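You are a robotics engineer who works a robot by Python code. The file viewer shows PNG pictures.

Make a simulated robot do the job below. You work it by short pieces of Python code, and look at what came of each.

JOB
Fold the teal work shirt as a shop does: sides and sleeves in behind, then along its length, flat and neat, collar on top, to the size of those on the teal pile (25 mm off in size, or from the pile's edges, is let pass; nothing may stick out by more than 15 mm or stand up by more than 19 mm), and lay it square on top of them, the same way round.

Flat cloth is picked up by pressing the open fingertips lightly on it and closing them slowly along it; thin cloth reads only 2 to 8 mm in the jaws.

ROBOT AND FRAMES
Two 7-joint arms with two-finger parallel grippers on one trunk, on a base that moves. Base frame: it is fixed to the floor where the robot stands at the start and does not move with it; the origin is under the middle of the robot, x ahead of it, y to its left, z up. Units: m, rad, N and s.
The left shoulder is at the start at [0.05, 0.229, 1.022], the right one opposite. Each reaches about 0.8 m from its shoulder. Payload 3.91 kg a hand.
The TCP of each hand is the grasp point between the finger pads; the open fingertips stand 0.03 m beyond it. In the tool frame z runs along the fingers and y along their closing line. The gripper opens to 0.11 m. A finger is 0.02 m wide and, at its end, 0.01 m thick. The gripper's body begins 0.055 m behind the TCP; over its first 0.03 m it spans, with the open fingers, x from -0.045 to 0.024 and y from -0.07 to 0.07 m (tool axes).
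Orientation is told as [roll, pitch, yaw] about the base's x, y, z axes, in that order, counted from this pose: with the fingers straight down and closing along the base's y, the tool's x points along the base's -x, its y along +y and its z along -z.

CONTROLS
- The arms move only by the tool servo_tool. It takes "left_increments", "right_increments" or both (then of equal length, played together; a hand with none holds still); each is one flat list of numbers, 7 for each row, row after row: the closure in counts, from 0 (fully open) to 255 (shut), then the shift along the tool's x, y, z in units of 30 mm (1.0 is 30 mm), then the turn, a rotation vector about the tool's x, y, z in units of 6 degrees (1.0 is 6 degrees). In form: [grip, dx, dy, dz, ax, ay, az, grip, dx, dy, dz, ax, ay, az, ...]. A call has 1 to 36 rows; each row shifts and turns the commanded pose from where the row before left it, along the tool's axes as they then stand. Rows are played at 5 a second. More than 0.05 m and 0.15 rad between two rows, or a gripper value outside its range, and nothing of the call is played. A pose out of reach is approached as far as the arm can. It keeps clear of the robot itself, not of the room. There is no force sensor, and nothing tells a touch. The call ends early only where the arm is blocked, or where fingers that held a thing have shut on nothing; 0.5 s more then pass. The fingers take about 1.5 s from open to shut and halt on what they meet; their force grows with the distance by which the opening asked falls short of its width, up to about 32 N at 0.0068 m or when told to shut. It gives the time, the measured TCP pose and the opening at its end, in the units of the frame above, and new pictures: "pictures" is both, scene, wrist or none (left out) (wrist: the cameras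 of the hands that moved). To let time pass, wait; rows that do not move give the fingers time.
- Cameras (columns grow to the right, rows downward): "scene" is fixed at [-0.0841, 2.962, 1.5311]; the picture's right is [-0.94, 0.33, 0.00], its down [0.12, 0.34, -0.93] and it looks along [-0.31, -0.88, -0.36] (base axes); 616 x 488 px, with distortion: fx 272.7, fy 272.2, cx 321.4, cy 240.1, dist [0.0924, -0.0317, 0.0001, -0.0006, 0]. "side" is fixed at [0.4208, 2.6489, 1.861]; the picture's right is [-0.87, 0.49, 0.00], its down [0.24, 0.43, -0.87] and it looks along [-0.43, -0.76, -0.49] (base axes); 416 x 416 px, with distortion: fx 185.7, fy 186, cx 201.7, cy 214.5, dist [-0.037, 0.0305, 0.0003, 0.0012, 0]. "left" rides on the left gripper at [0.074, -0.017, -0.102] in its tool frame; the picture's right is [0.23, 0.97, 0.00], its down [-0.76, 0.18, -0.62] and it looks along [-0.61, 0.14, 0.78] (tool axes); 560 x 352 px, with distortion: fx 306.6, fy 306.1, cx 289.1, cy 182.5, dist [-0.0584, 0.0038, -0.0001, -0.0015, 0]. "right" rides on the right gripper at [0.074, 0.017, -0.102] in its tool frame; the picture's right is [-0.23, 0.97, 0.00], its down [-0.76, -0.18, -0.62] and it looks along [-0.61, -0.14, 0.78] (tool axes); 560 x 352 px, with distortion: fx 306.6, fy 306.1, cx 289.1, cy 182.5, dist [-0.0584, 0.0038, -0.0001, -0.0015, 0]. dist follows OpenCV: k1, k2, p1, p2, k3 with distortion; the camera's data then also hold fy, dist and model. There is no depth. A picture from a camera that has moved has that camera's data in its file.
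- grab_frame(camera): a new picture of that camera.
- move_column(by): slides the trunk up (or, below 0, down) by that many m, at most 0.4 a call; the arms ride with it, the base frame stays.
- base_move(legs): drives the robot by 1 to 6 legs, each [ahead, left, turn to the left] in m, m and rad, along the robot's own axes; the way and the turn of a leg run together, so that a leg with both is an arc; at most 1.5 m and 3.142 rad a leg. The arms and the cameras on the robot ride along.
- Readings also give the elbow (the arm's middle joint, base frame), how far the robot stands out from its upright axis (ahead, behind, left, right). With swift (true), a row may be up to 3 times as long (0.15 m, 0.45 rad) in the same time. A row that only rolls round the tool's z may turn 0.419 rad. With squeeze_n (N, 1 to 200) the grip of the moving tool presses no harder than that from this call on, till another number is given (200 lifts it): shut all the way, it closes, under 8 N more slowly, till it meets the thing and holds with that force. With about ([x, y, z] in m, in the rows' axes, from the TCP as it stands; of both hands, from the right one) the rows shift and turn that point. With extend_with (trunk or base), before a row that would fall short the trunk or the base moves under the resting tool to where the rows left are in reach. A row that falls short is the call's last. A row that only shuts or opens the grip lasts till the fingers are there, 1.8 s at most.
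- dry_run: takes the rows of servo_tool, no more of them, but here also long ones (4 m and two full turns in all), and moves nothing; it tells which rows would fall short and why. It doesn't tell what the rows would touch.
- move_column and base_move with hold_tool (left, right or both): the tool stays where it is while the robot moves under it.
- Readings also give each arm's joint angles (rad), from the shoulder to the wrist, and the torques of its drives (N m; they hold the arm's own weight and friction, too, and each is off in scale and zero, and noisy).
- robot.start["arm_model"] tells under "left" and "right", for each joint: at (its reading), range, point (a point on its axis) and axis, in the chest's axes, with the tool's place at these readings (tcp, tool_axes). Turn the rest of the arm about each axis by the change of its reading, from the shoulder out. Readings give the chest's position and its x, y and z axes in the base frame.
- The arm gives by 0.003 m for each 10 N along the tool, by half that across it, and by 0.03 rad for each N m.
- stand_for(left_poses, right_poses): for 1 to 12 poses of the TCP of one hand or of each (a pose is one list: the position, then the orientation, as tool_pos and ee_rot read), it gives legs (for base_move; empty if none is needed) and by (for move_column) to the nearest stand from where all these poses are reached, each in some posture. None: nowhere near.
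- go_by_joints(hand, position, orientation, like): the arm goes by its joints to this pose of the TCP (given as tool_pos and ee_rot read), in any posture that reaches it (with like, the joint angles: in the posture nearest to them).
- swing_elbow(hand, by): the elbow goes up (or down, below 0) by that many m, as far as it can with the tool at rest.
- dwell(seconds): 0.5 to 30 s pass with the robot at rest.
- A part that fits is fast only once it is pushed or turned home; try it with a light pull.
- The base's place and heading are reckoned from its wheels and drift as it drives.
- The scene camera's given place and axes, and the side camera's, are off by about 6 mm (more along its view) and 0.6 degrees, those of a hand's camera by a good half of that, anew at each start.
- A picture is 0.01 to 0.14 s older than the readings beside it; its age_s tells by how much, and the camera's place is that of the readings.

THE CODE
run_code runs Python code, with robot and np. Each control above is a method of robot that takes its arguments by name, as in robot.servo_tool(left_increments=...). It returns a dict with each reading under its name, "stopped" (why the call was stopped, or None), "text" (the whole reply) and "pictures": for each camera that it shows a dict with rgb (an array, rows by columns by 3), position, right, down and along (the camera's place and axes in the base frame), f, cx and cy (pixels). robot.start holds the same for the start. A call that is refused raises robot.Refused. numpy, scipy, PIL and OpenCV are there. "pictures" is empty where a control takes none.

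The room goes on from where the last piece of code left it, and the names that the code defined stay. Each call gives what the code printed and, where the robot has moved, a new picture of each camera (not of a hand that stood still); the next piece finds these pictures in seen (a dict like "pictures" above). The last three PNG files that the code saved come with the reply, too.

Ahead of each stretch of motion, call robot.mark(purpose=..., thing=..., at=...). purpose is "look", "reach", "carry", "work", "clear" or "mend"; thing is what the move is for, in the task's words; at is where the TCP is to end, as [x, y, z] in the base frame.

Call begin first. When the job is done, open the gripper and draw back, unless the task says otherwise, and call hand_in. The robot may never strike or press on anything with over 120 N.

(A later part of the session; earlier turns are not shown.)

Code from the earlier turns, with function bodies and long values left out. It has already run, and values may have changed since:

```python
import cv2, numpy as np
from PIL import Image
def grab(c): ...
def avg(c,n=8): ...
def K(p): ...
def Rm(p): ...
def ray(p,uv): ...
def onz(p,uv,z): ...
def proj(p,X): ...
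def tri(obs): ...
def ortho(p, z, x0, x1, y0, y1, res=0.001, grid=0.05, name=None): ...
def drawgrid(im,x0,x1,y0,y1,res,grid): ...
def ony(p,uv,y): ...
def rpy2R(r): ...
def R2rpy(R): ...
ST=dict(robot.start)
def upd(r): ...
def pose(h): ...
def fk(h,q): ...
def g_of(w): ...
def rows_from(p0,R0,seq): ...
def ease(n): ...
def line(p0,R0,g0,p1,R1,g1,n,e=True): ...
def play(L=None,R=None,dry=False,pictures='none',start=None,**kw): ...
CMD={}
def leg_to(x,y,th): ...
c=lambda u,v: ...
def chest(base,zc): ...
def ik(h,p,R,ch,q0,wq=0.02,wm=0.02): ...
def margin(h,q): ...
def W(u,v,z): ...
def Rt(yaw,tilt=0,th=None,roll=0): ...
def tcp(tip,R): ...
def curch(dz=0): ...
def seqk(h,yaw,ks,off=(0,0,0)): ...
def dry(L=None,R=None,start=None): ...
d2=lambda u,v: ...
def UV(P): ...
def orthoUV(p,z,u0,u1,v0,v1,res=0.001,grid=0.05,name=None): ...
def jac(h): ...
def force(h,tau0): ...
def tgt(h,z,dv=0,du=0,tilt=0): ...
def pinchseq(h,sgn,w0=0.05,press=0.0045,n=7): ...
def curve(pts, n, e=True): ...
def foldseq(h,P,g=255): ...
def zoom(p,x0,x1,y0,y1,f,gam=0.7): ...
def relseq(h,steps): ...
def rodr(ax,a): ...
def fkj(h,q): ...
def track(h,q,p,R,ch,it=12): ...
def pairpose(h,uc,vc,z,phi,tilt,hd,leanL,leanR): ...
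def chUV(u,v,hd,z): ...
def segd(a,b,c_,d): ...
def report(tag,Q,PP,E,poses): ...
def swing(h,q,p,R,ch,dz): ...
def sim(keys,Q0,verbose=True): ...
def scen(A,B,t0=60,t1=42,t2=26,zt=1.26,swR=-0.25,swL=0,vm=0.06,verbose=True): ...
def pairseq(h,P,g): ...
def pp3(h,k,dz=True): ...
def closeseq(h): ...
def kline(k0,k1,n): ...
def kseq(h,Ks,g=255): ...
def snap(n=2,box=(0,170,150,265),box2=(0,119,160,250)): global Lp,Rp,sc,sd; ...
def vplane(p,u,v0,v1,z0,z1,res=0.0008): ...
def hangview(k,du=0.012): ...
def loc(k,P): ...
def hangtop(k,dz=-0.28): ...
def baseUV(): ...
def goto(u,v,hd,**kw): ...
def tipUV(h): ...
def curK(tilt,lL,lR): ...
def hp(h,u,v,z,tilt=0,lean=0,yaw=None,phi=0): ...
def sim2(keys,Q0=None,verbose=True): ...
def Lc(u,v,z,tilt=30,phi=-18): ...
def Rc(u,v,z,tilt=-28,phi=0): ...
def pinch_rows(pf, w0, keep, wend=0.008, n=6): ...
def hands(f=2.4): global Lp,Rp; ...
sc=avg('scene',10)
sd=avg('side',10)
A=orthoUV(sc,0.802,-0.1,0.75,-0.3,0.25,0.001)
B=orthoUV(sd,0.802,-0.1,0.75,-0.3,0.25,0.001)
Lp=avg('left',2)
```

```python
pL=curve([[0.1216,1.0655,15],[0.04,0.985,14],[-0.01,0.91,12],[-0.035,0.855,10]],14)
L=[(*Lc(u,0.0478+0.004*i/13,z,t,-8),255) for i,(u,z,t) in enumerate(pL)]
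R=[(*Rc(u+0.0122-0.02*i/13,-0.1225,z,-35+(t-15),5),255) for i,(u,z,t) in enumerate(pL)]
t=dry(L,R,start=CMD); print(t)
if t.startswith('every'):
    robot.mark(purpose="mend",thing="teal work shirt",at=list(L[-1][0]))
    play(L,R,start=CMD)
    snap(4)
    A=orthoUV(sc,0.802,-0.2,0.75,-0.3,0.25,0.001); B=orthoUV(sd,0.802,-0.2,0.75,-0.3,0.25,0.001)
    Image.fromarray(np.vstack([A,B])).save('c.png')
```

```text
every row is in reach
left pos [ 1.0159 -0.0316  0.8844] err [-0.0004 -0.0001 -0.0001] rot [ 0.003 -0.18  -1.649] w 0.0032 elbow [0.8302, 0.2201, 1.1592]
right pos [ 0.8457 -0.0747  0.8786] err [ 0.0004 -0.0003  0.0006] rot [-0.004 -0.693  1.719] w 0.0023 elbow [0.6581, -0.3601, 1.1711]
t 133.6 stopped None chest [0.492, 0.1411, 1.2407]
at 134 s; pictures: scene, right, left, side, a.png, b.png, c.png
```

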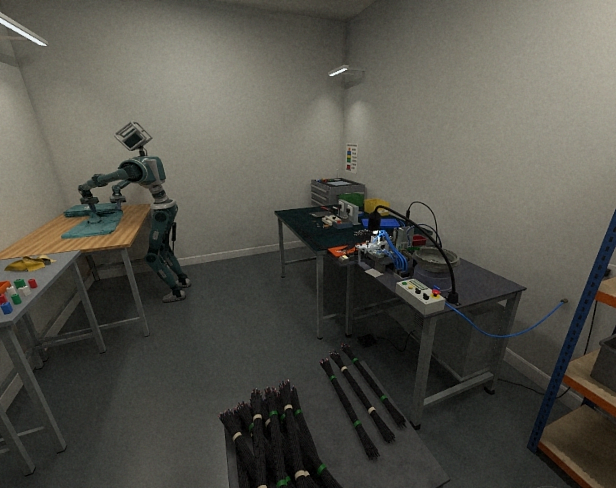

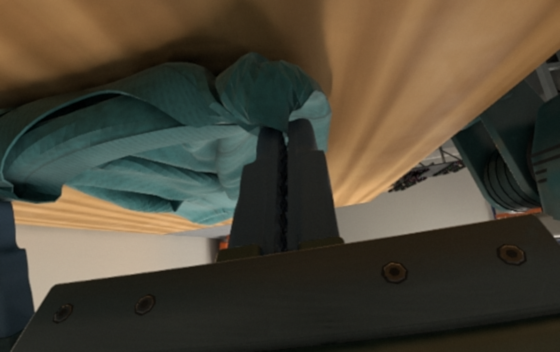

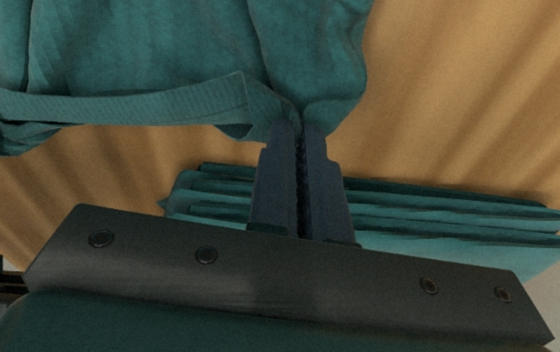

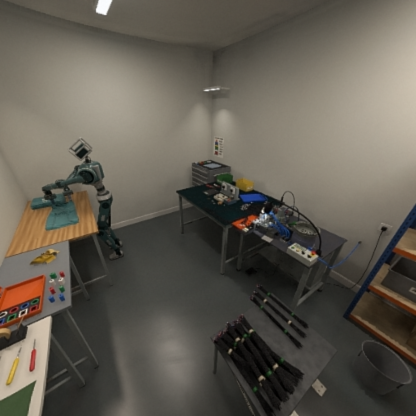

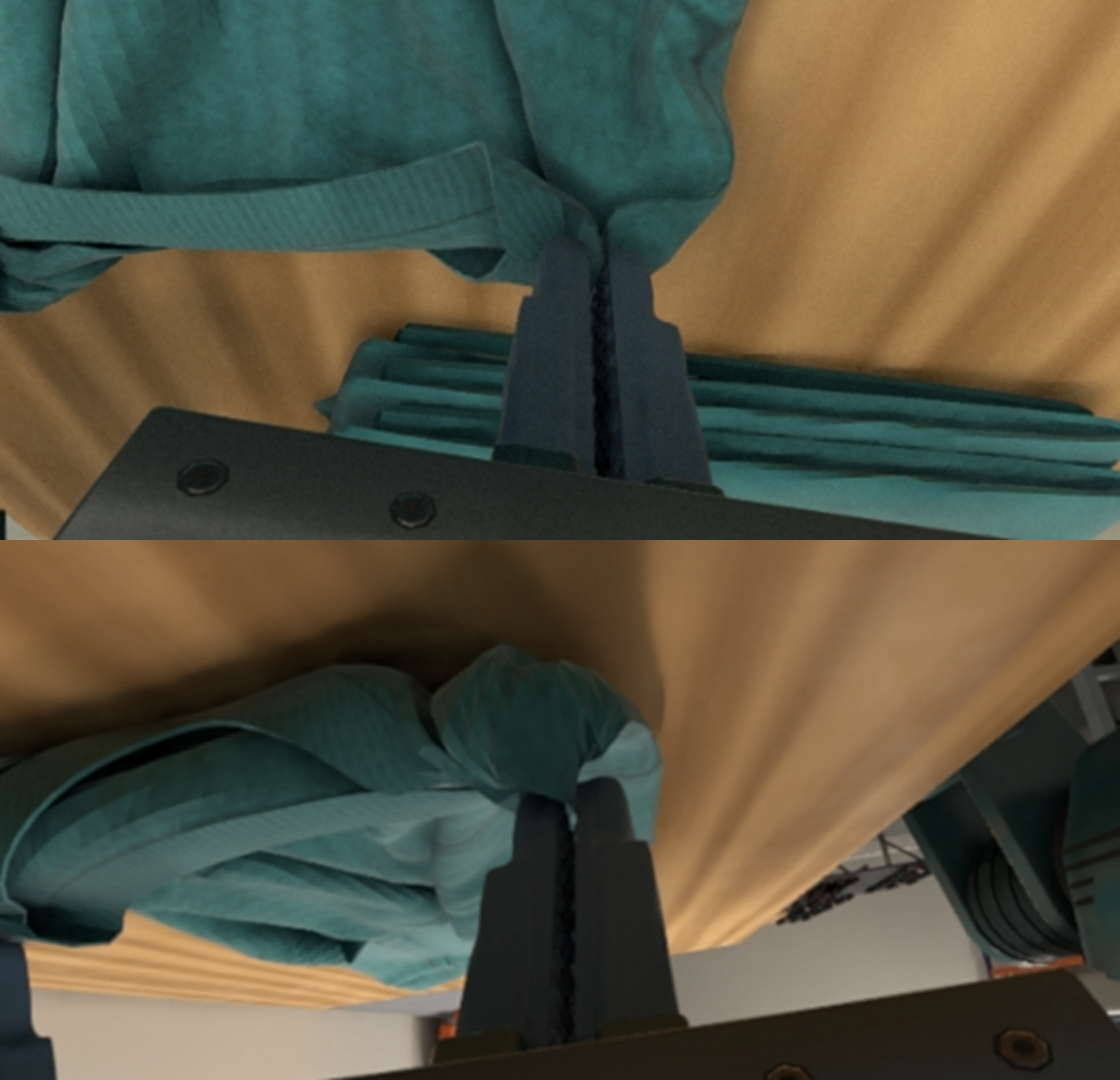

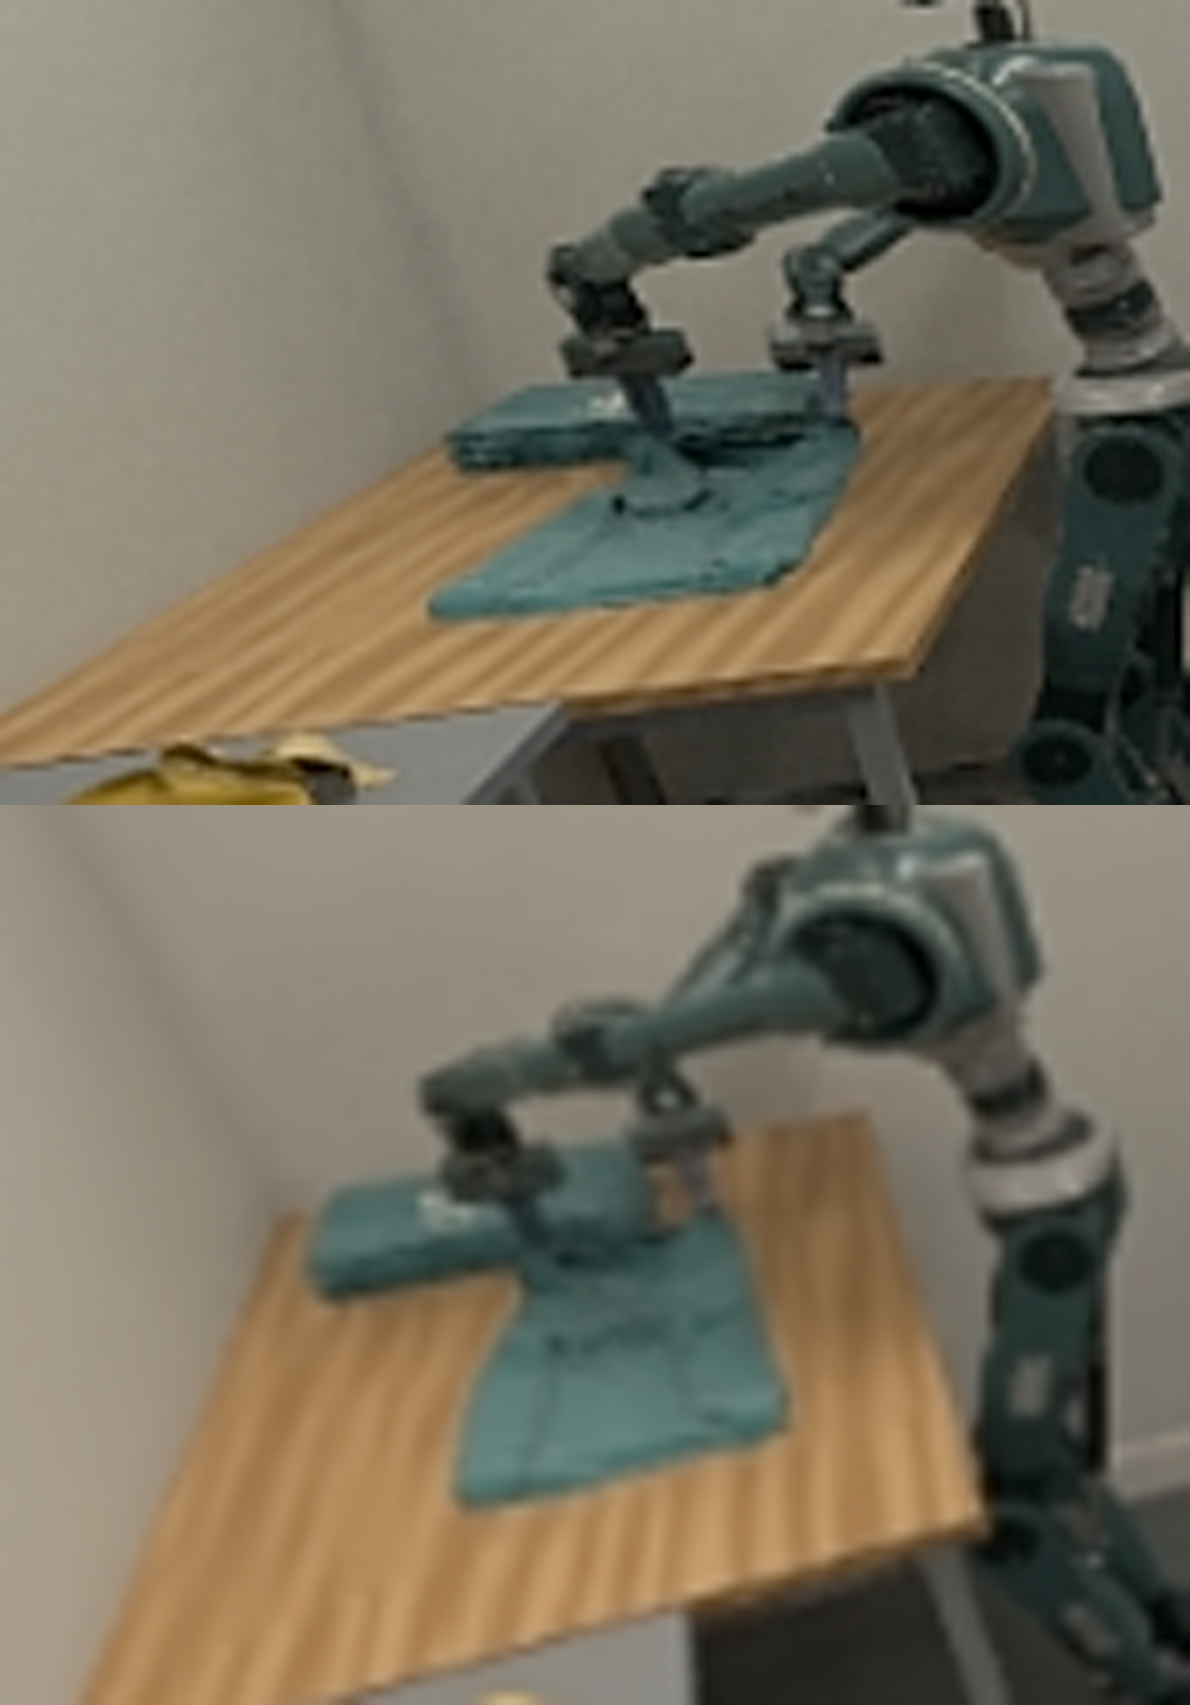

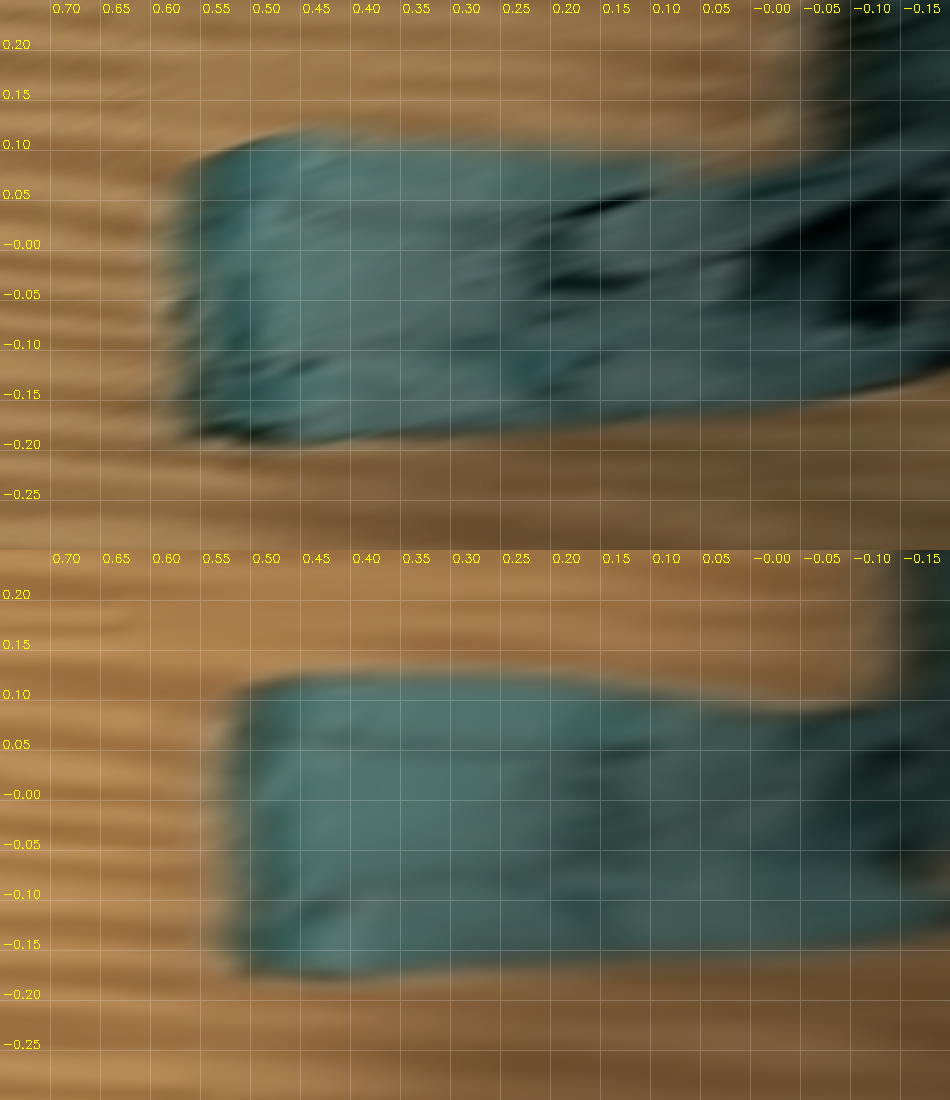

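```python
l0=tipUV('left'); r0=tipUV('right'); print(l0,r0)
L=line(*CMD['left'],255,*Lc(-0.04,0.0518,0.885,12,-8),255,4)
R=line(*CMD['right'],255,*Rc(-0.048,-0.1225,0.885,-38,5),255,4)
robot.mark(purpose="mend",thing="teal work shirt",at=list(Lc(-0.105,0.045,0.885,12,-8)[0]))
play(L,R,start=CMD)
goto(0.112,-0.47,-10)
print(tipUV('left'),tipUV('right'),ST['left_grip_width'],ST['right_grip_width'])
snap(4)
A=orthoUV(sc,0.802,-0.2,0.75,-0.3,0.25,0.001); B=orthoUV(sd,0.802,-0.2,0.75,-0.3,0.25,0.001)
Image.fromarray(np.vstack([A,B])).save('c.png')
```

```text
[-0.0352  0.0515  0.8549] [-0.0433 -0.1219  0.8555]
left pos [ 1.0161 -0.0363  0.9145] err [-0.0006 -0.0008  0.0002] rot [-0.005 -0.207 -1.649] w 0.0032 elbow [0.841, 0.232, 1.1779]
right pos [ 0.8457 -0.0794  0.9083] err [ 0.0002 -0.0006 -0.0003] rot [ 0.002 -0.667  1.718] w 0.0023 elbow [0.6512, -0.3668, 1.1849]
t 134.9 stopped None chest [0.4921, 0.1412, 1.2401]
base [ 0.1149 -0.4682 -9.7869  1.2397] None t 136.7
[-0.0999  0.0432  0.8849] [-0.108  -0.1298  0.885 ] 0.0032 0.0023
at 137 s; pictures: scene, right, left, side, a.png, b.png, c.png
```

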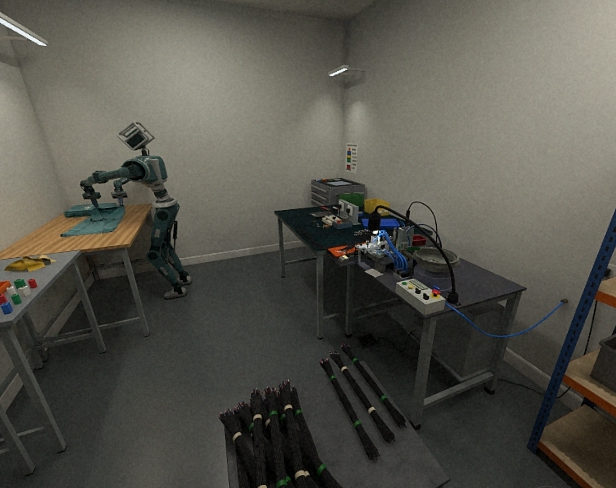

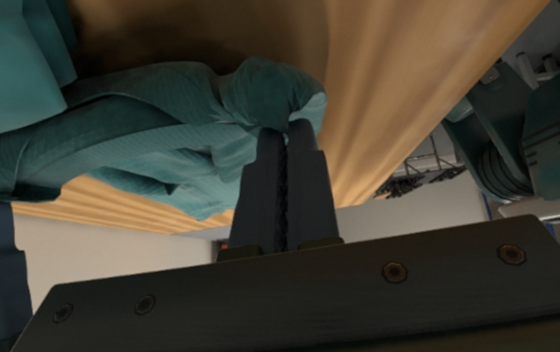

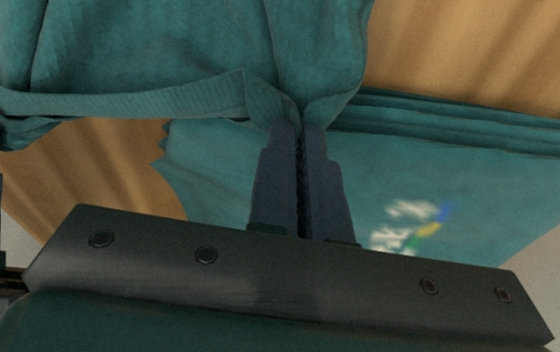

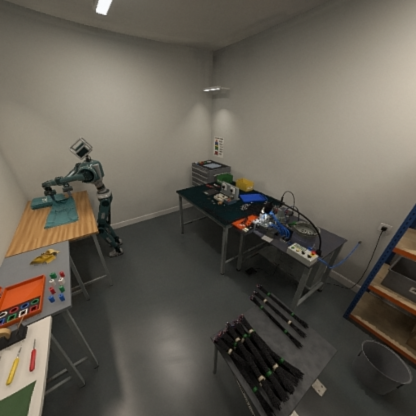

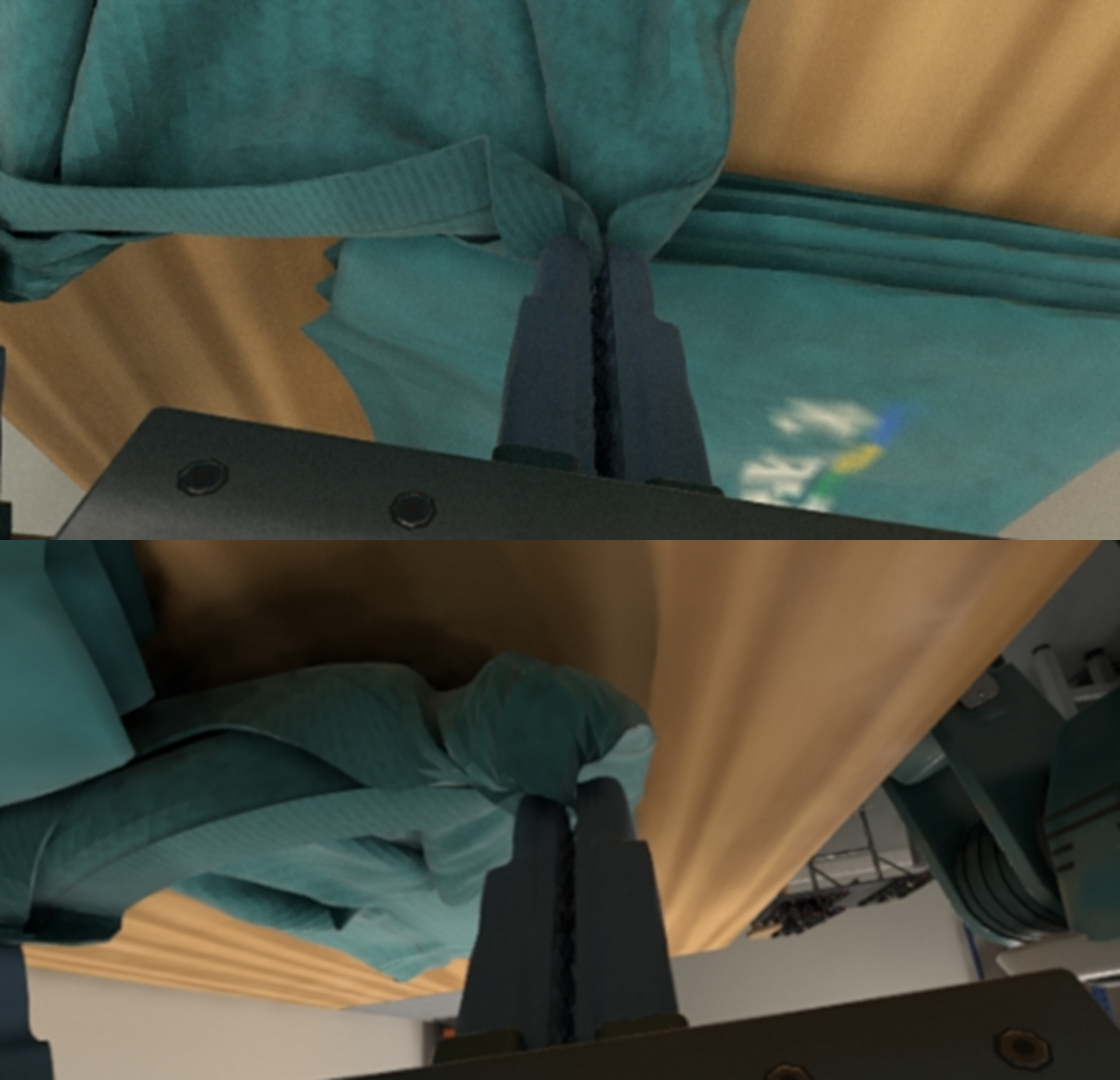

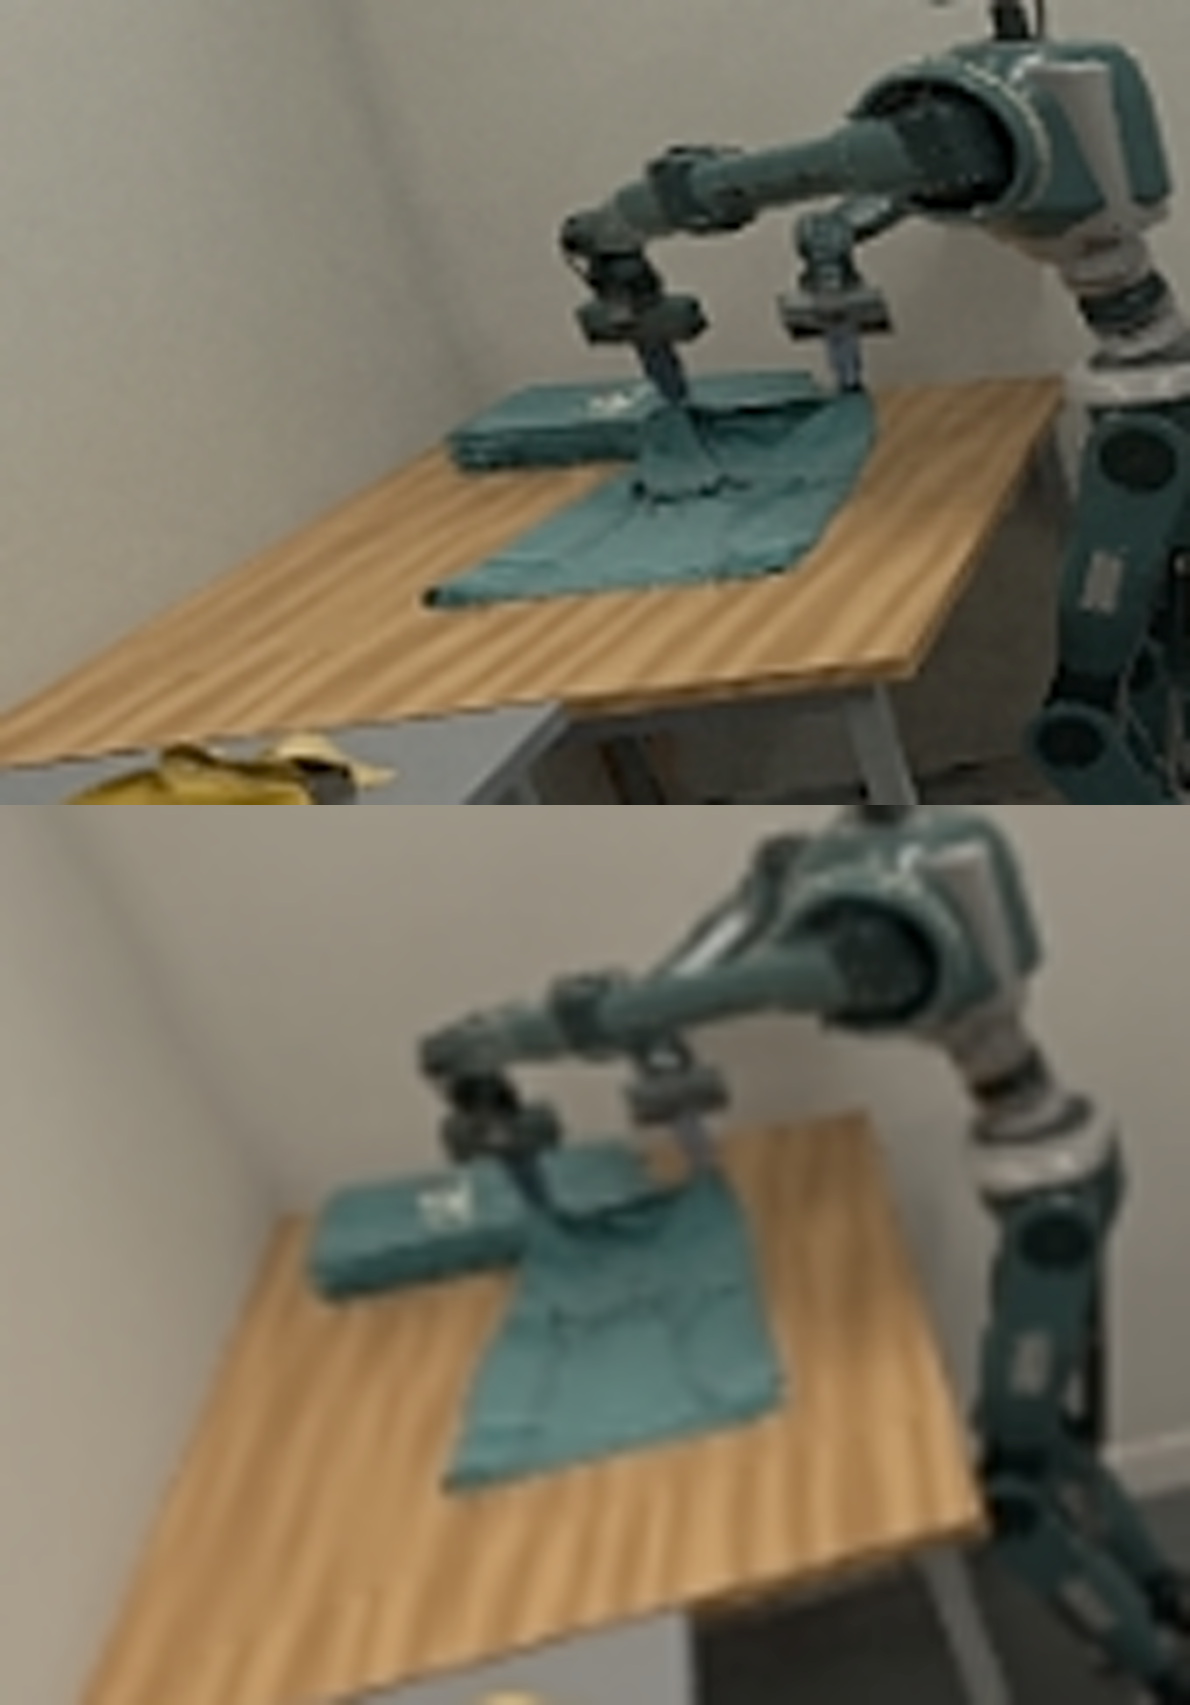

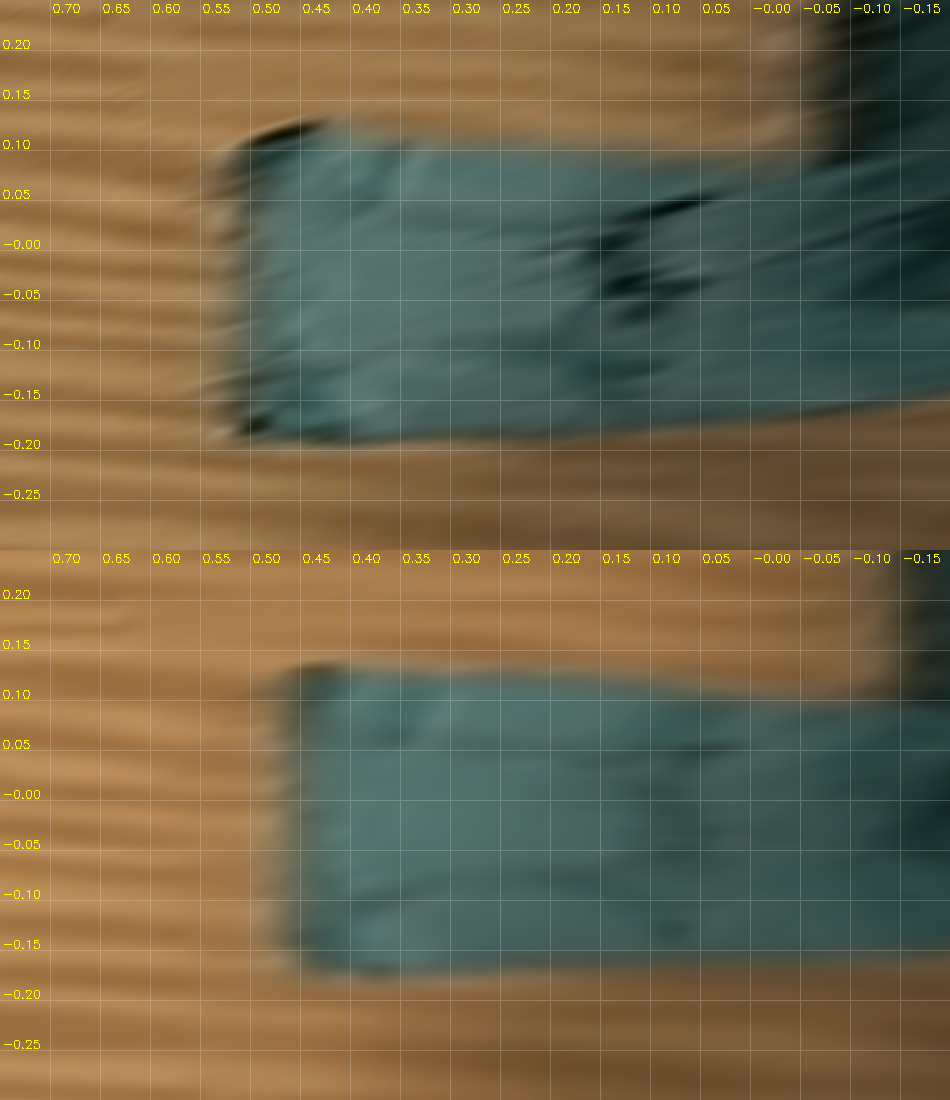

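```python
sc=avg('scene',12); sd=avg('side',12); Rp=avg('right',4)
A=orthoUV(sc,0.798,-0.55,0.9,-0.4,0.4,0.0015); B=orthoUV(sd,0.798,-0.55,0.9,-0.4,0.4,0.0015)
Image.fromarray(np.vstack([A,B])).save('a.png')
Image.fromarray(np.vstack([zoom(sc,50,130,205,245,14,0.8),zoom(sd,35,91,200,235,20,0.8)])).save('b.png')
Image.fromarray(orthoUV(Rp,0.80,-0.1,0.9,-0.35,0.3,0.001)).save('c.png')
print(UV(sc['position']),UV(sd['position']),UV(Rp['position']))
```

```text
[[ 3.0261 -0.8603  1.5311]] [[ 2.6823 -0.3757  1.861 ]] [[-0.2483 -0.1342  0.9433]]
at 137 s; pictures: a.png, b.png, c.png
```

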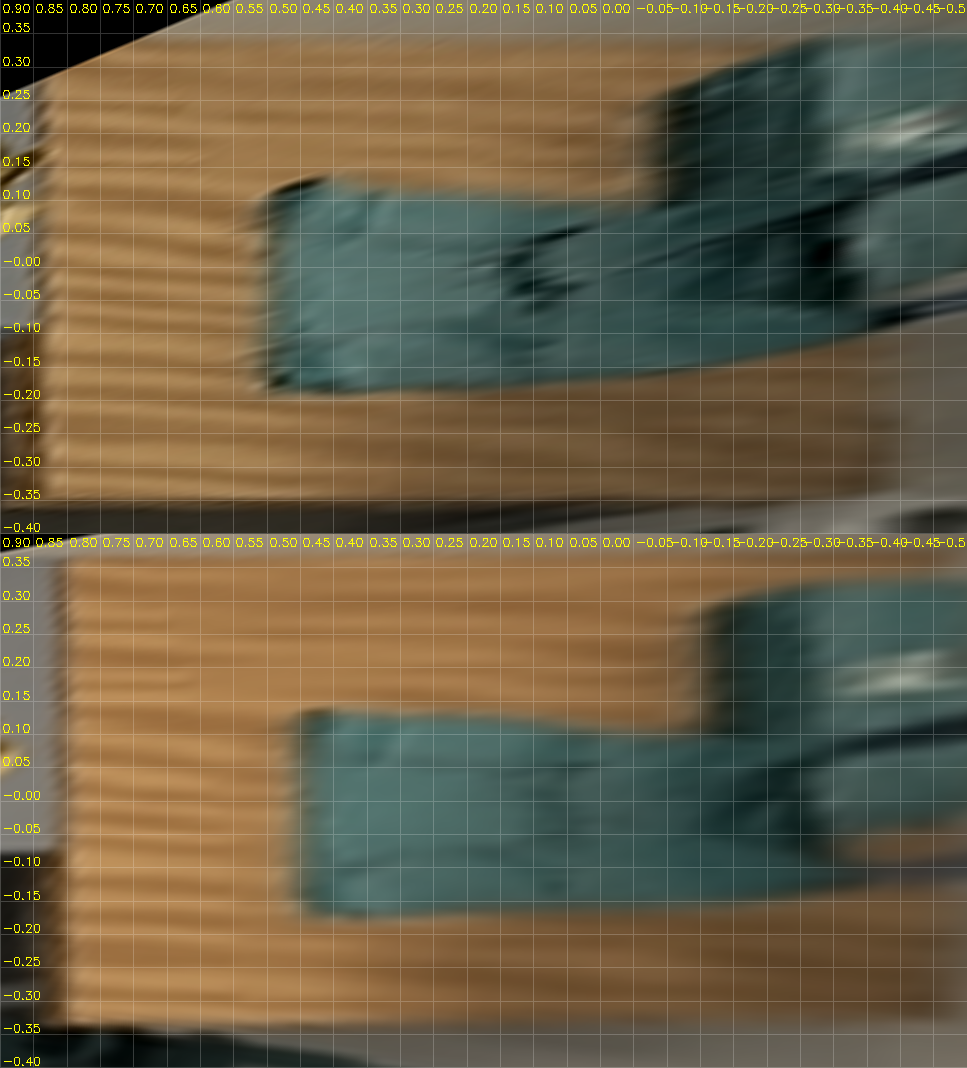

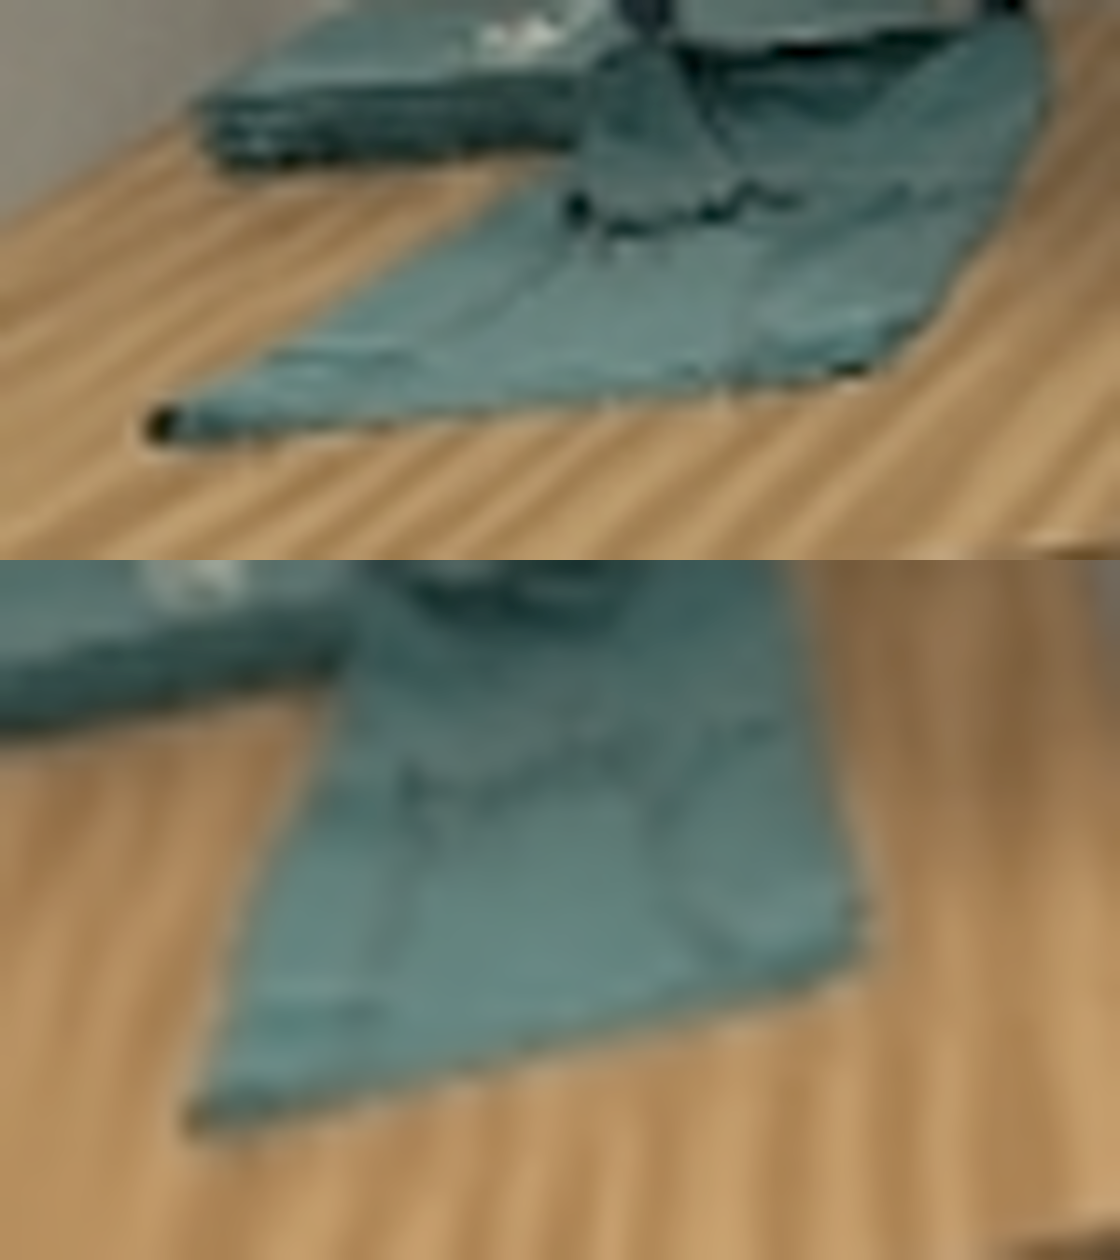

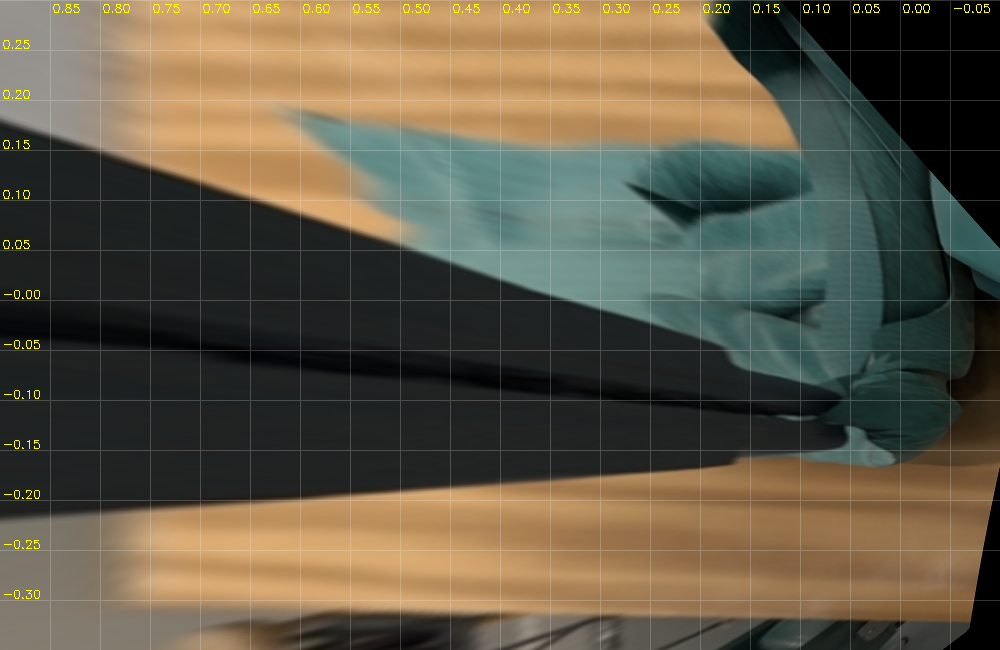

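```python
print(baseUV())
b0=tuple(baseUV())
for tl,tr in [(45,-50),(55,-60),(35,-45)]:
    print('tilts',tl,tr)
    keys=[('up1',Lc(0.08,0.045,1.15,25,-8),Rc(0.08,-0.13,1.15,-42,5),b0),
      ('up2',Lc(0.20,0.045,1.52,tl,-8),Rc(0.20,-0.13,1.52,tr,5),b0),
      ('ride',None,None,(0.52,-0.468,-9.8,1.24)),
      ('left',Lc(0.70,0.045,1.52,tl,-8),Rc(0.70,-0.13,1.52,tr,5),(0.52,-0.468,-9.8,1.24)),
      ('lay1',Lc(0.35,0.045,1.32,35,-8),Rc(0.35,-0.13,1.32,-45,5),(0.52,-0.468,-9.8,1.24)),
      ]
    Q=sim2(keys)
# lamp position
Image.fromarray(np.hstack([zoom(sc,0,200,0,200,4,0.8),zoom(sd,0,200,0,200,4,0.8)])).save('a.png')
for z in (1.7,1.9,2.1): print(z,proj(sc,np.array([W(0.3,0.05,z),W(0.7,0.05,z),W(0.7,0.36,z)])).round(),proj(sd,np.array([W(0.3,0.05,z),W(0.7,0.05,z)])).round())
```

```text
[ 0.1149 -0.4682 -9.7869  1.2397]
tilts 45 -50
up1 err 0.000 0.000 L [ 1.81  0.55 -1.58  1.47  2.02 -1.34 -0.61] R [ 1.78  0.68 -1.55  2.04  2.15 -0.98 -0.56] m 0.66 0.47 Relb [-0.34 -0.24  1.29] d 0.18
up2 err 0.061 0.000 L [ 2.36  0.17 -1.39  0.03  2.28 -2.01 -1.04] R [ 2.34  0.05 -1.21  0.92  2.55 -1.51 -0.45] m 0.00 0.31 Relb [-0.15 -0.24  1.46] d 0.16
ride err 0.060 0.000 L [ 2.36  0.18 -1.42  0.03  2.32 -2.01 -1.03] R [ 2.34  0.05 -1.21  0.92  2.55 -1.51 -0.45] m 0.00 0.31 Relb [ 0.25 -0.24  1.46] d 0.16
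left err 0.102 0.000 L [ 2.39  0.33 -1.48  0.03  2.32 -2.01 -1.12] R [ 2.42 -0.26 -1.22  0.58  2.54 -1.51 -0.5 ] m 0.00 0.14 Relb [ 0.35 -0.25  1.47] d 0.13
lay1 err 0.520 0.000 L [ 1.97 -0.4  -1.68  0.03  2.25 -2.01 -1.64] R [ 1.92  0.9  -1.25  1.74  2.49 -1.53 -0.71] m 0.00 0.37 Relb [ 0.03 -0.31  1.32] d 0.18
tilts 55 -60
up1 err 0.000 0.000 L [ 1.81  0.55 -1.58  1.47  2.02 -1.34 -0.61] R [ 1.78  0.68 -1.55  2.04  2.15 -0.98 -0.56] m 0.66 0.47 Relb [-0.34 -0.24  1.29] d 0.18
up2 err 0.000 0.000 L [ 2.27  0.36 -1.28  0.34  2.39 -2.01 -0.88] R [ 2.24  0.16 -1.17  1.13  2.56 -1.29 -0.43] m 0.00 0.30 Relb [-0.19 -0.23  1.44] d 0.18
ride err 0.000 0.000 L [ 2.27  0.36 -1.28  0.34  2.39 -2.01 -0.88] R [ 2.24  0.16 -1.17  1.13  2.56 -1.29 -0.43] m 0.00 0.30 Relb [ 0.22 -0.23  1.44] d 0.18
left err 0.087 0.000 L [ 2.35  0.38 -1.48  0.03  2.48 -2.01 -1.08] R [ 2.3  -0.11 -1.19  0.9   2.54 -1.23 -0.44] m 0.00 0.29 Relb [ 0.3  -0.23  1.45] d 0.15
lay1 err 0.599 0.000 L [ 1.86 -0.4  -1.74  0.03  2.3  -2.01 -1.87] R [ 1.92  0.9  -1.24  1.74  2.49 -1.53 -0.71] m 0.00 0.37 Relb [ 0.03 -0.31  1.32] d 0.18
tilts 35 -45
up1 err 0.000 0.000 L [ 1.81  0.55 -1.58  1.47  2.02 -1.34 -0.61] R [ 1.78  0.68 -1.55  2.04  2.15 -0.98 -0.56] m 0.66 0.47 Relb [-0.34 -0.24  1.29] d 0.18
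up2 err 0.080 0.000 L [ 2.39  0.12 -1.5   0.03  2.25 -2.01 -1.09] R [ 2.39 -0.02 -1.23  0.8   2.54 -1.62 -0.48] m 0.00 0.32 Relb [-0.13 -0.25  1.47] d 0.14
ride err 0.077 0.000 L [ 2.4   0.13 -1.51  0.03  2.28 -2.01 -1.07] R [ 2.39 -0.02 -1.23  0.8   2.54 -1.62 -0.48] m 0.00 0.32 Relb [ 0.28 -0.25  1.47] d 0.14
left err 0.116 0.027 L [ 2.43  0.27 -1.57  0.03  2.26 -2.01 -1.19] R [ 2.51 -0.4  -1.23  0.22  2.54 -1.72 -0.59] m 0.00 0.00 Relb [ 0.4  -0.28  1.47] d 0.10
lay1 err 0.462 0.000 L [ 1.96 -0.4  -1.7   0.03  2.25 -2.01 -1.64] R [ 1.93  0.9  -1.27  1.74  2.5  -1.53 -0.72] m 0.00 0.36 Relb [ 0.02 -0.31  1.32] d 0.18
1.7 [[ 36. 100.]
 [  3.  94.]
 [-72.  93.]] [[ 12. 131.]
 [ -0. 136.]]
1.9 [[   24.    65.]
 [  -12.    52.]
 [-1000. -1000.]] [[ -3. 103.]
 [-21. 100.]]
2.1 [[   13.    28.]
 [  -25.     7.]
 [-1000. -1000.]] [[-23.  69.]
 [-51.  54.]]
at 137 s; pictures: a.png
```

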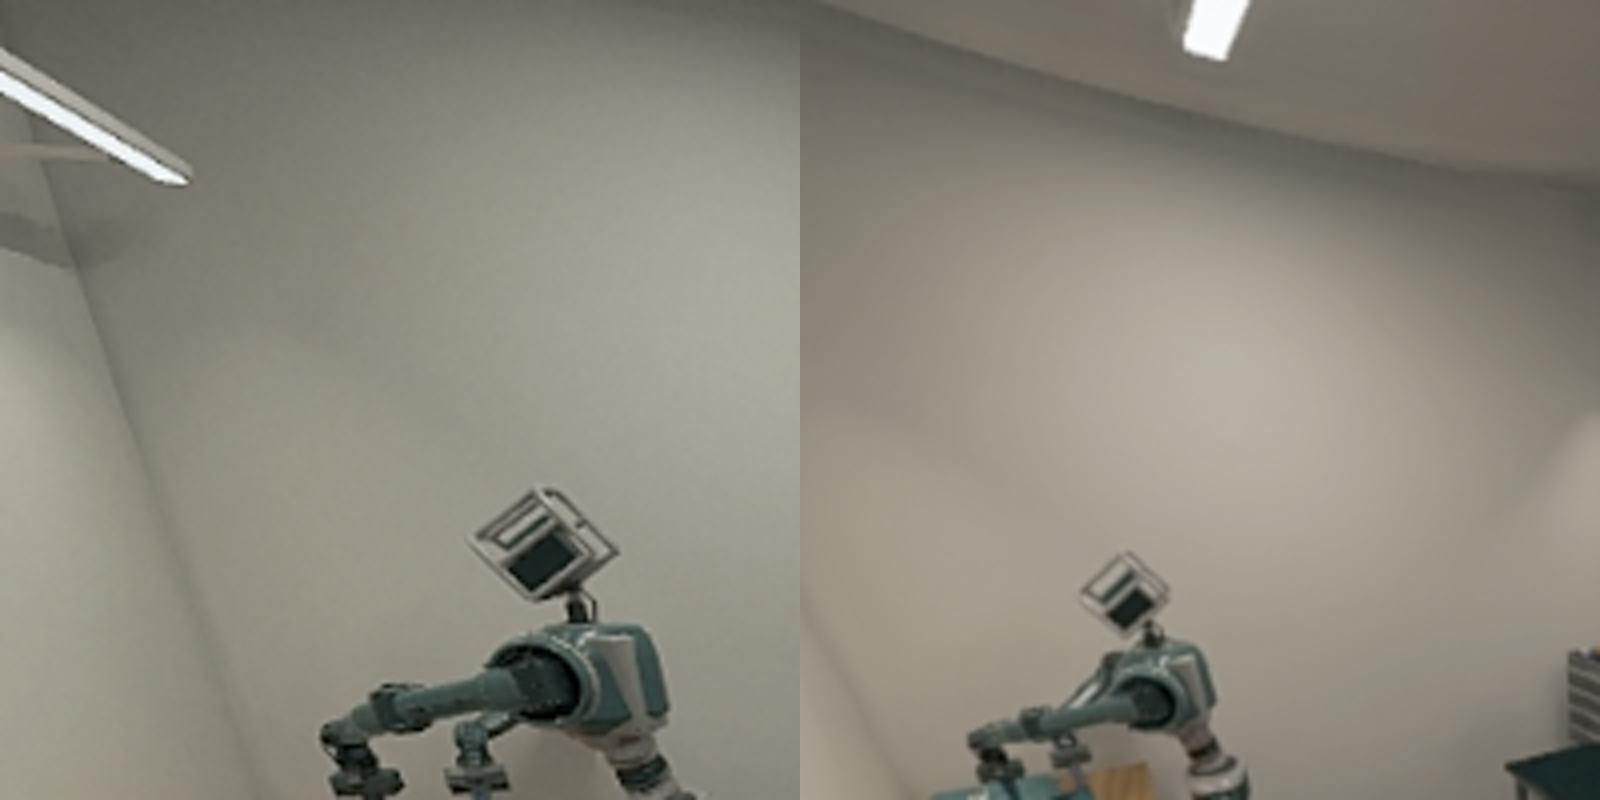

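```python
def L2(u,v,z,tilt,lean,phi=-8): return hp('left',u,v,z,tilt,lean,-90,phi)
def R2(u,v,z,tilt,lean,phi=5): return hp('right',u,v,z,tilt,lean,90,phi)
for tl,ll,tr,lr in [(45,30,-45,20),(55,25,-50,15),(40,40,-45,25)]:
    print('att',tl,ll,tr,lr)
    b1=(0.52,-0.43,-5,1.24)
    keys=[('up1',L2(0.06,0.04,1.15,25,8),R2(0.06,-0.135,1.15,-42,5),b0),
      ('up2',L2(0.20,0.03,1.52,tl,ll),R2(0.20,-0.145,1.52,tr,lr),b0),
      ('ride',None,None,b1),
      ('left',L2(0.68,0.06,1.52,tl,ll,-3),R2(0.68,-0.115,1.52,tr,lr,5),b1),
      ('lay1',L2(0.37,0.06,1.36,tl-10,ll-10),R2(0.37,-0.115,1.36,-45,lr-10),b1),
      ]
    Q=sim2(keys)
```

```text
att 45 30 -45 20
up1 err 0.000 0.000 L [ 1.86  0.55 -1.63  1.61  1.89 -1.21 -0.46] R [ 1.79  0.78 -1.56  2.15  2.07 -0.93 -0.51] m 0.80 0.37 Relb [-0.36 -0.27  1.29] d 0.18
up2 err 0.000 0.000 L [ 2.36  0.72 -1.33  1.21  2.08 -1.54 -0.5 ] R [ 2.48  0.16 -1.26  1.23  2.32 -1.32 -0.21] m 0.47 0.49 Relb [-0.18 -0.28  1.49] d 0.17
ride err 0.000 0.000 L [ 2.36  0.72 -1.33  1.21  2.08 -1.54 -0.5 ] R [ 2.48  0.16 -1.26  1.23  2.32 -1.32 -0.21] m 0.47 0.49 Relb [ 0.24 -0.22  1.49] d 0.17
left err 0.000 0.000 L [ 2.36  0.77 -1.32  1.19  2.09 -1.59 -0.56] R [ 2.54  0.03 -1.3   1.12  2.28 -1.28 -0.12] m 0.42 0.43 Relb [ 0.28 -0.23  1.5 ] d 0.17
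lay1 err 0.000 0.000 L [ 2.15  0.17 -1.47  1.21  2.   -1.25 -0.35] R [ 2.09  1.04 -1.22  1.91  2.46 -1.43 -0.48] m 0.57 0.41 Relb [ 0.02 -0.28  1.33] d 0.17
att 55 25 -50 15
up1 err 0.000 0.000 L [ 1.86  0.55 -1.63  1.61  1.89 -1.21 -0.46] R [ 1.79  0.78 -1.56  2.15  2.07 -0.93 -0.51] m 0.80 0.37 Relb [-0.36 -0.27  1.29] d 0.18
up2 err 0.000 0.000 L [ 2.28  0.77 -1.27  1.22  2.19 -1.47 -0.49] R [ 2.41  0.19 -1.23  1.24  2.38 -1.28 -0.24] m 0.54 0.49 Relb [-0.19 -0.27  1.47] d 0.18
ride err 0.000 0.000 L [ 2.28  0.77 -1.27  1.22  2.19 -1.47 -0.49] R [ 2.41  0.19 -1.23  1.24  2.38 -1.28 -0.24] m 0.54 0.49 Relb [ 0.23 -0.2   1.47] d 0.18
left err 0.000 0.000 L [ 2.28  0.82 -1.26  1.19  2.2  -1.52 -0.55] R [ 2.48  0.06 -1.28  1.16  2.34 -1.22 -0.14] m 0.49 0.47 Relb [ 0.27 -0.21  1.49] d 0.17
lay1 err 0.000 0.000 L [ 2.07  0.25 -1.43  1.25  2.09 -1.15 -0.39] R [ 2.05  1.   -1.21  1.85  2.5  -1.49 -0.52] m 0.65 0.36 Relb [ 0.02 -0.26  1.33] d 0.18
att 40 40 -45 25
up1 err 0.000 0.000 L [ 1.86  0.55 -1.63  1.61  1.89 -1.21 -0.46] R [ 1.79  0.78 -1.56  2.15  2.07 -0.93 -0.51] m 0.80 0.37 Relb [-0.36 -0.27  1.29] d 0.18
up2 err 0.000 0.000 L [ 2.41  0.75 -1.37  1.36  1.93 -1.48 -0.42] R [ 2.51  0.19 -1.27  1.3   2.25 -1.27 -0.15] m 0.53 0.46 Relb [-0.19 -0.29  1.49] d 0.16
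ride err 0.000 0.000 L [ 2.41  0.75 -1.37  1.36  1.93 -1.48 -0.42] R [ 2.51  0.19 -1.27  1.3   2.25 -1.27 -0.15] m 0.53 0.46 Relb [ 0.23 -0.23  1.49] d 0.16
left err 0.000 0.000 L [ 2.41  0.81 -1.36  1.35  1.94 -1.51 -0.48] R [ 2.57  0.05 -1.32  1.19  2.22 -1.24 -0.05] m 0.49 0.39 Relb [ 0.28 -0.24  1.5 ] d 0.15
lay1 err 0.000 0.000 L [ 2.22  0.17 -1.51  1.32  1.83 -1.23 -0.2 ] R [ 2.12  1.08 -1.23  1.97  2.41 -1.37 -0.45] m 0.57 0.46 Relb [ 0.01 -0.29  1.33] d 0.16
at 137 s; pictures: none, as the robot has not moved
```

```python
P=curve([[-0.10,0.885,0.0432,12,0,-38,0,-0.008],[0.05,1.13,0.04,25,8,-42,5,0],[0.15,1.36,0.035,38,21,-44,14,0],[0.20,1.52,0.03,45,30,-45,20,0]],28)
L=[(*L2(u,v,z,tl,ll),255) for u,z,v,tl,ll,tr,lr,du in P]
R=[(*R2(u+du,v-0.174,z,tr,lr),255) for u,z,v,tl,ll,tr,lr,du in P]
t=dry(L,R,start=CMD); print(t)
if t.startswith('every'):
    robot.mark(purpose="mend",thing="teal work shirt",at=list(L[-1][0]))
    play(L,R,start=CMD)
    snap(4,(0,170,100,250),(0,119,125,240))
```

```text
every row is in reach
left pos [0.9661 0.2165 1.5393] err [0.0001 0.0005 0.0009] rot [ 0.525 -0.783 -1.651] w 0.0032 elbow [0.7531, 0.472, 1.4179]
right pos [0.7978 0.1651 1.5395] err [-0.0009  0.0006 -0.0004] rot [-0.356 -0.787  1.726] w 0.0023 elbow [0.6942, -0.205, 1.486]
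t 143.0 stopped None chest [0.4875, 0.0807, 1.2397]
at 148 s; pictures: scene, right, left, side, a.png
```

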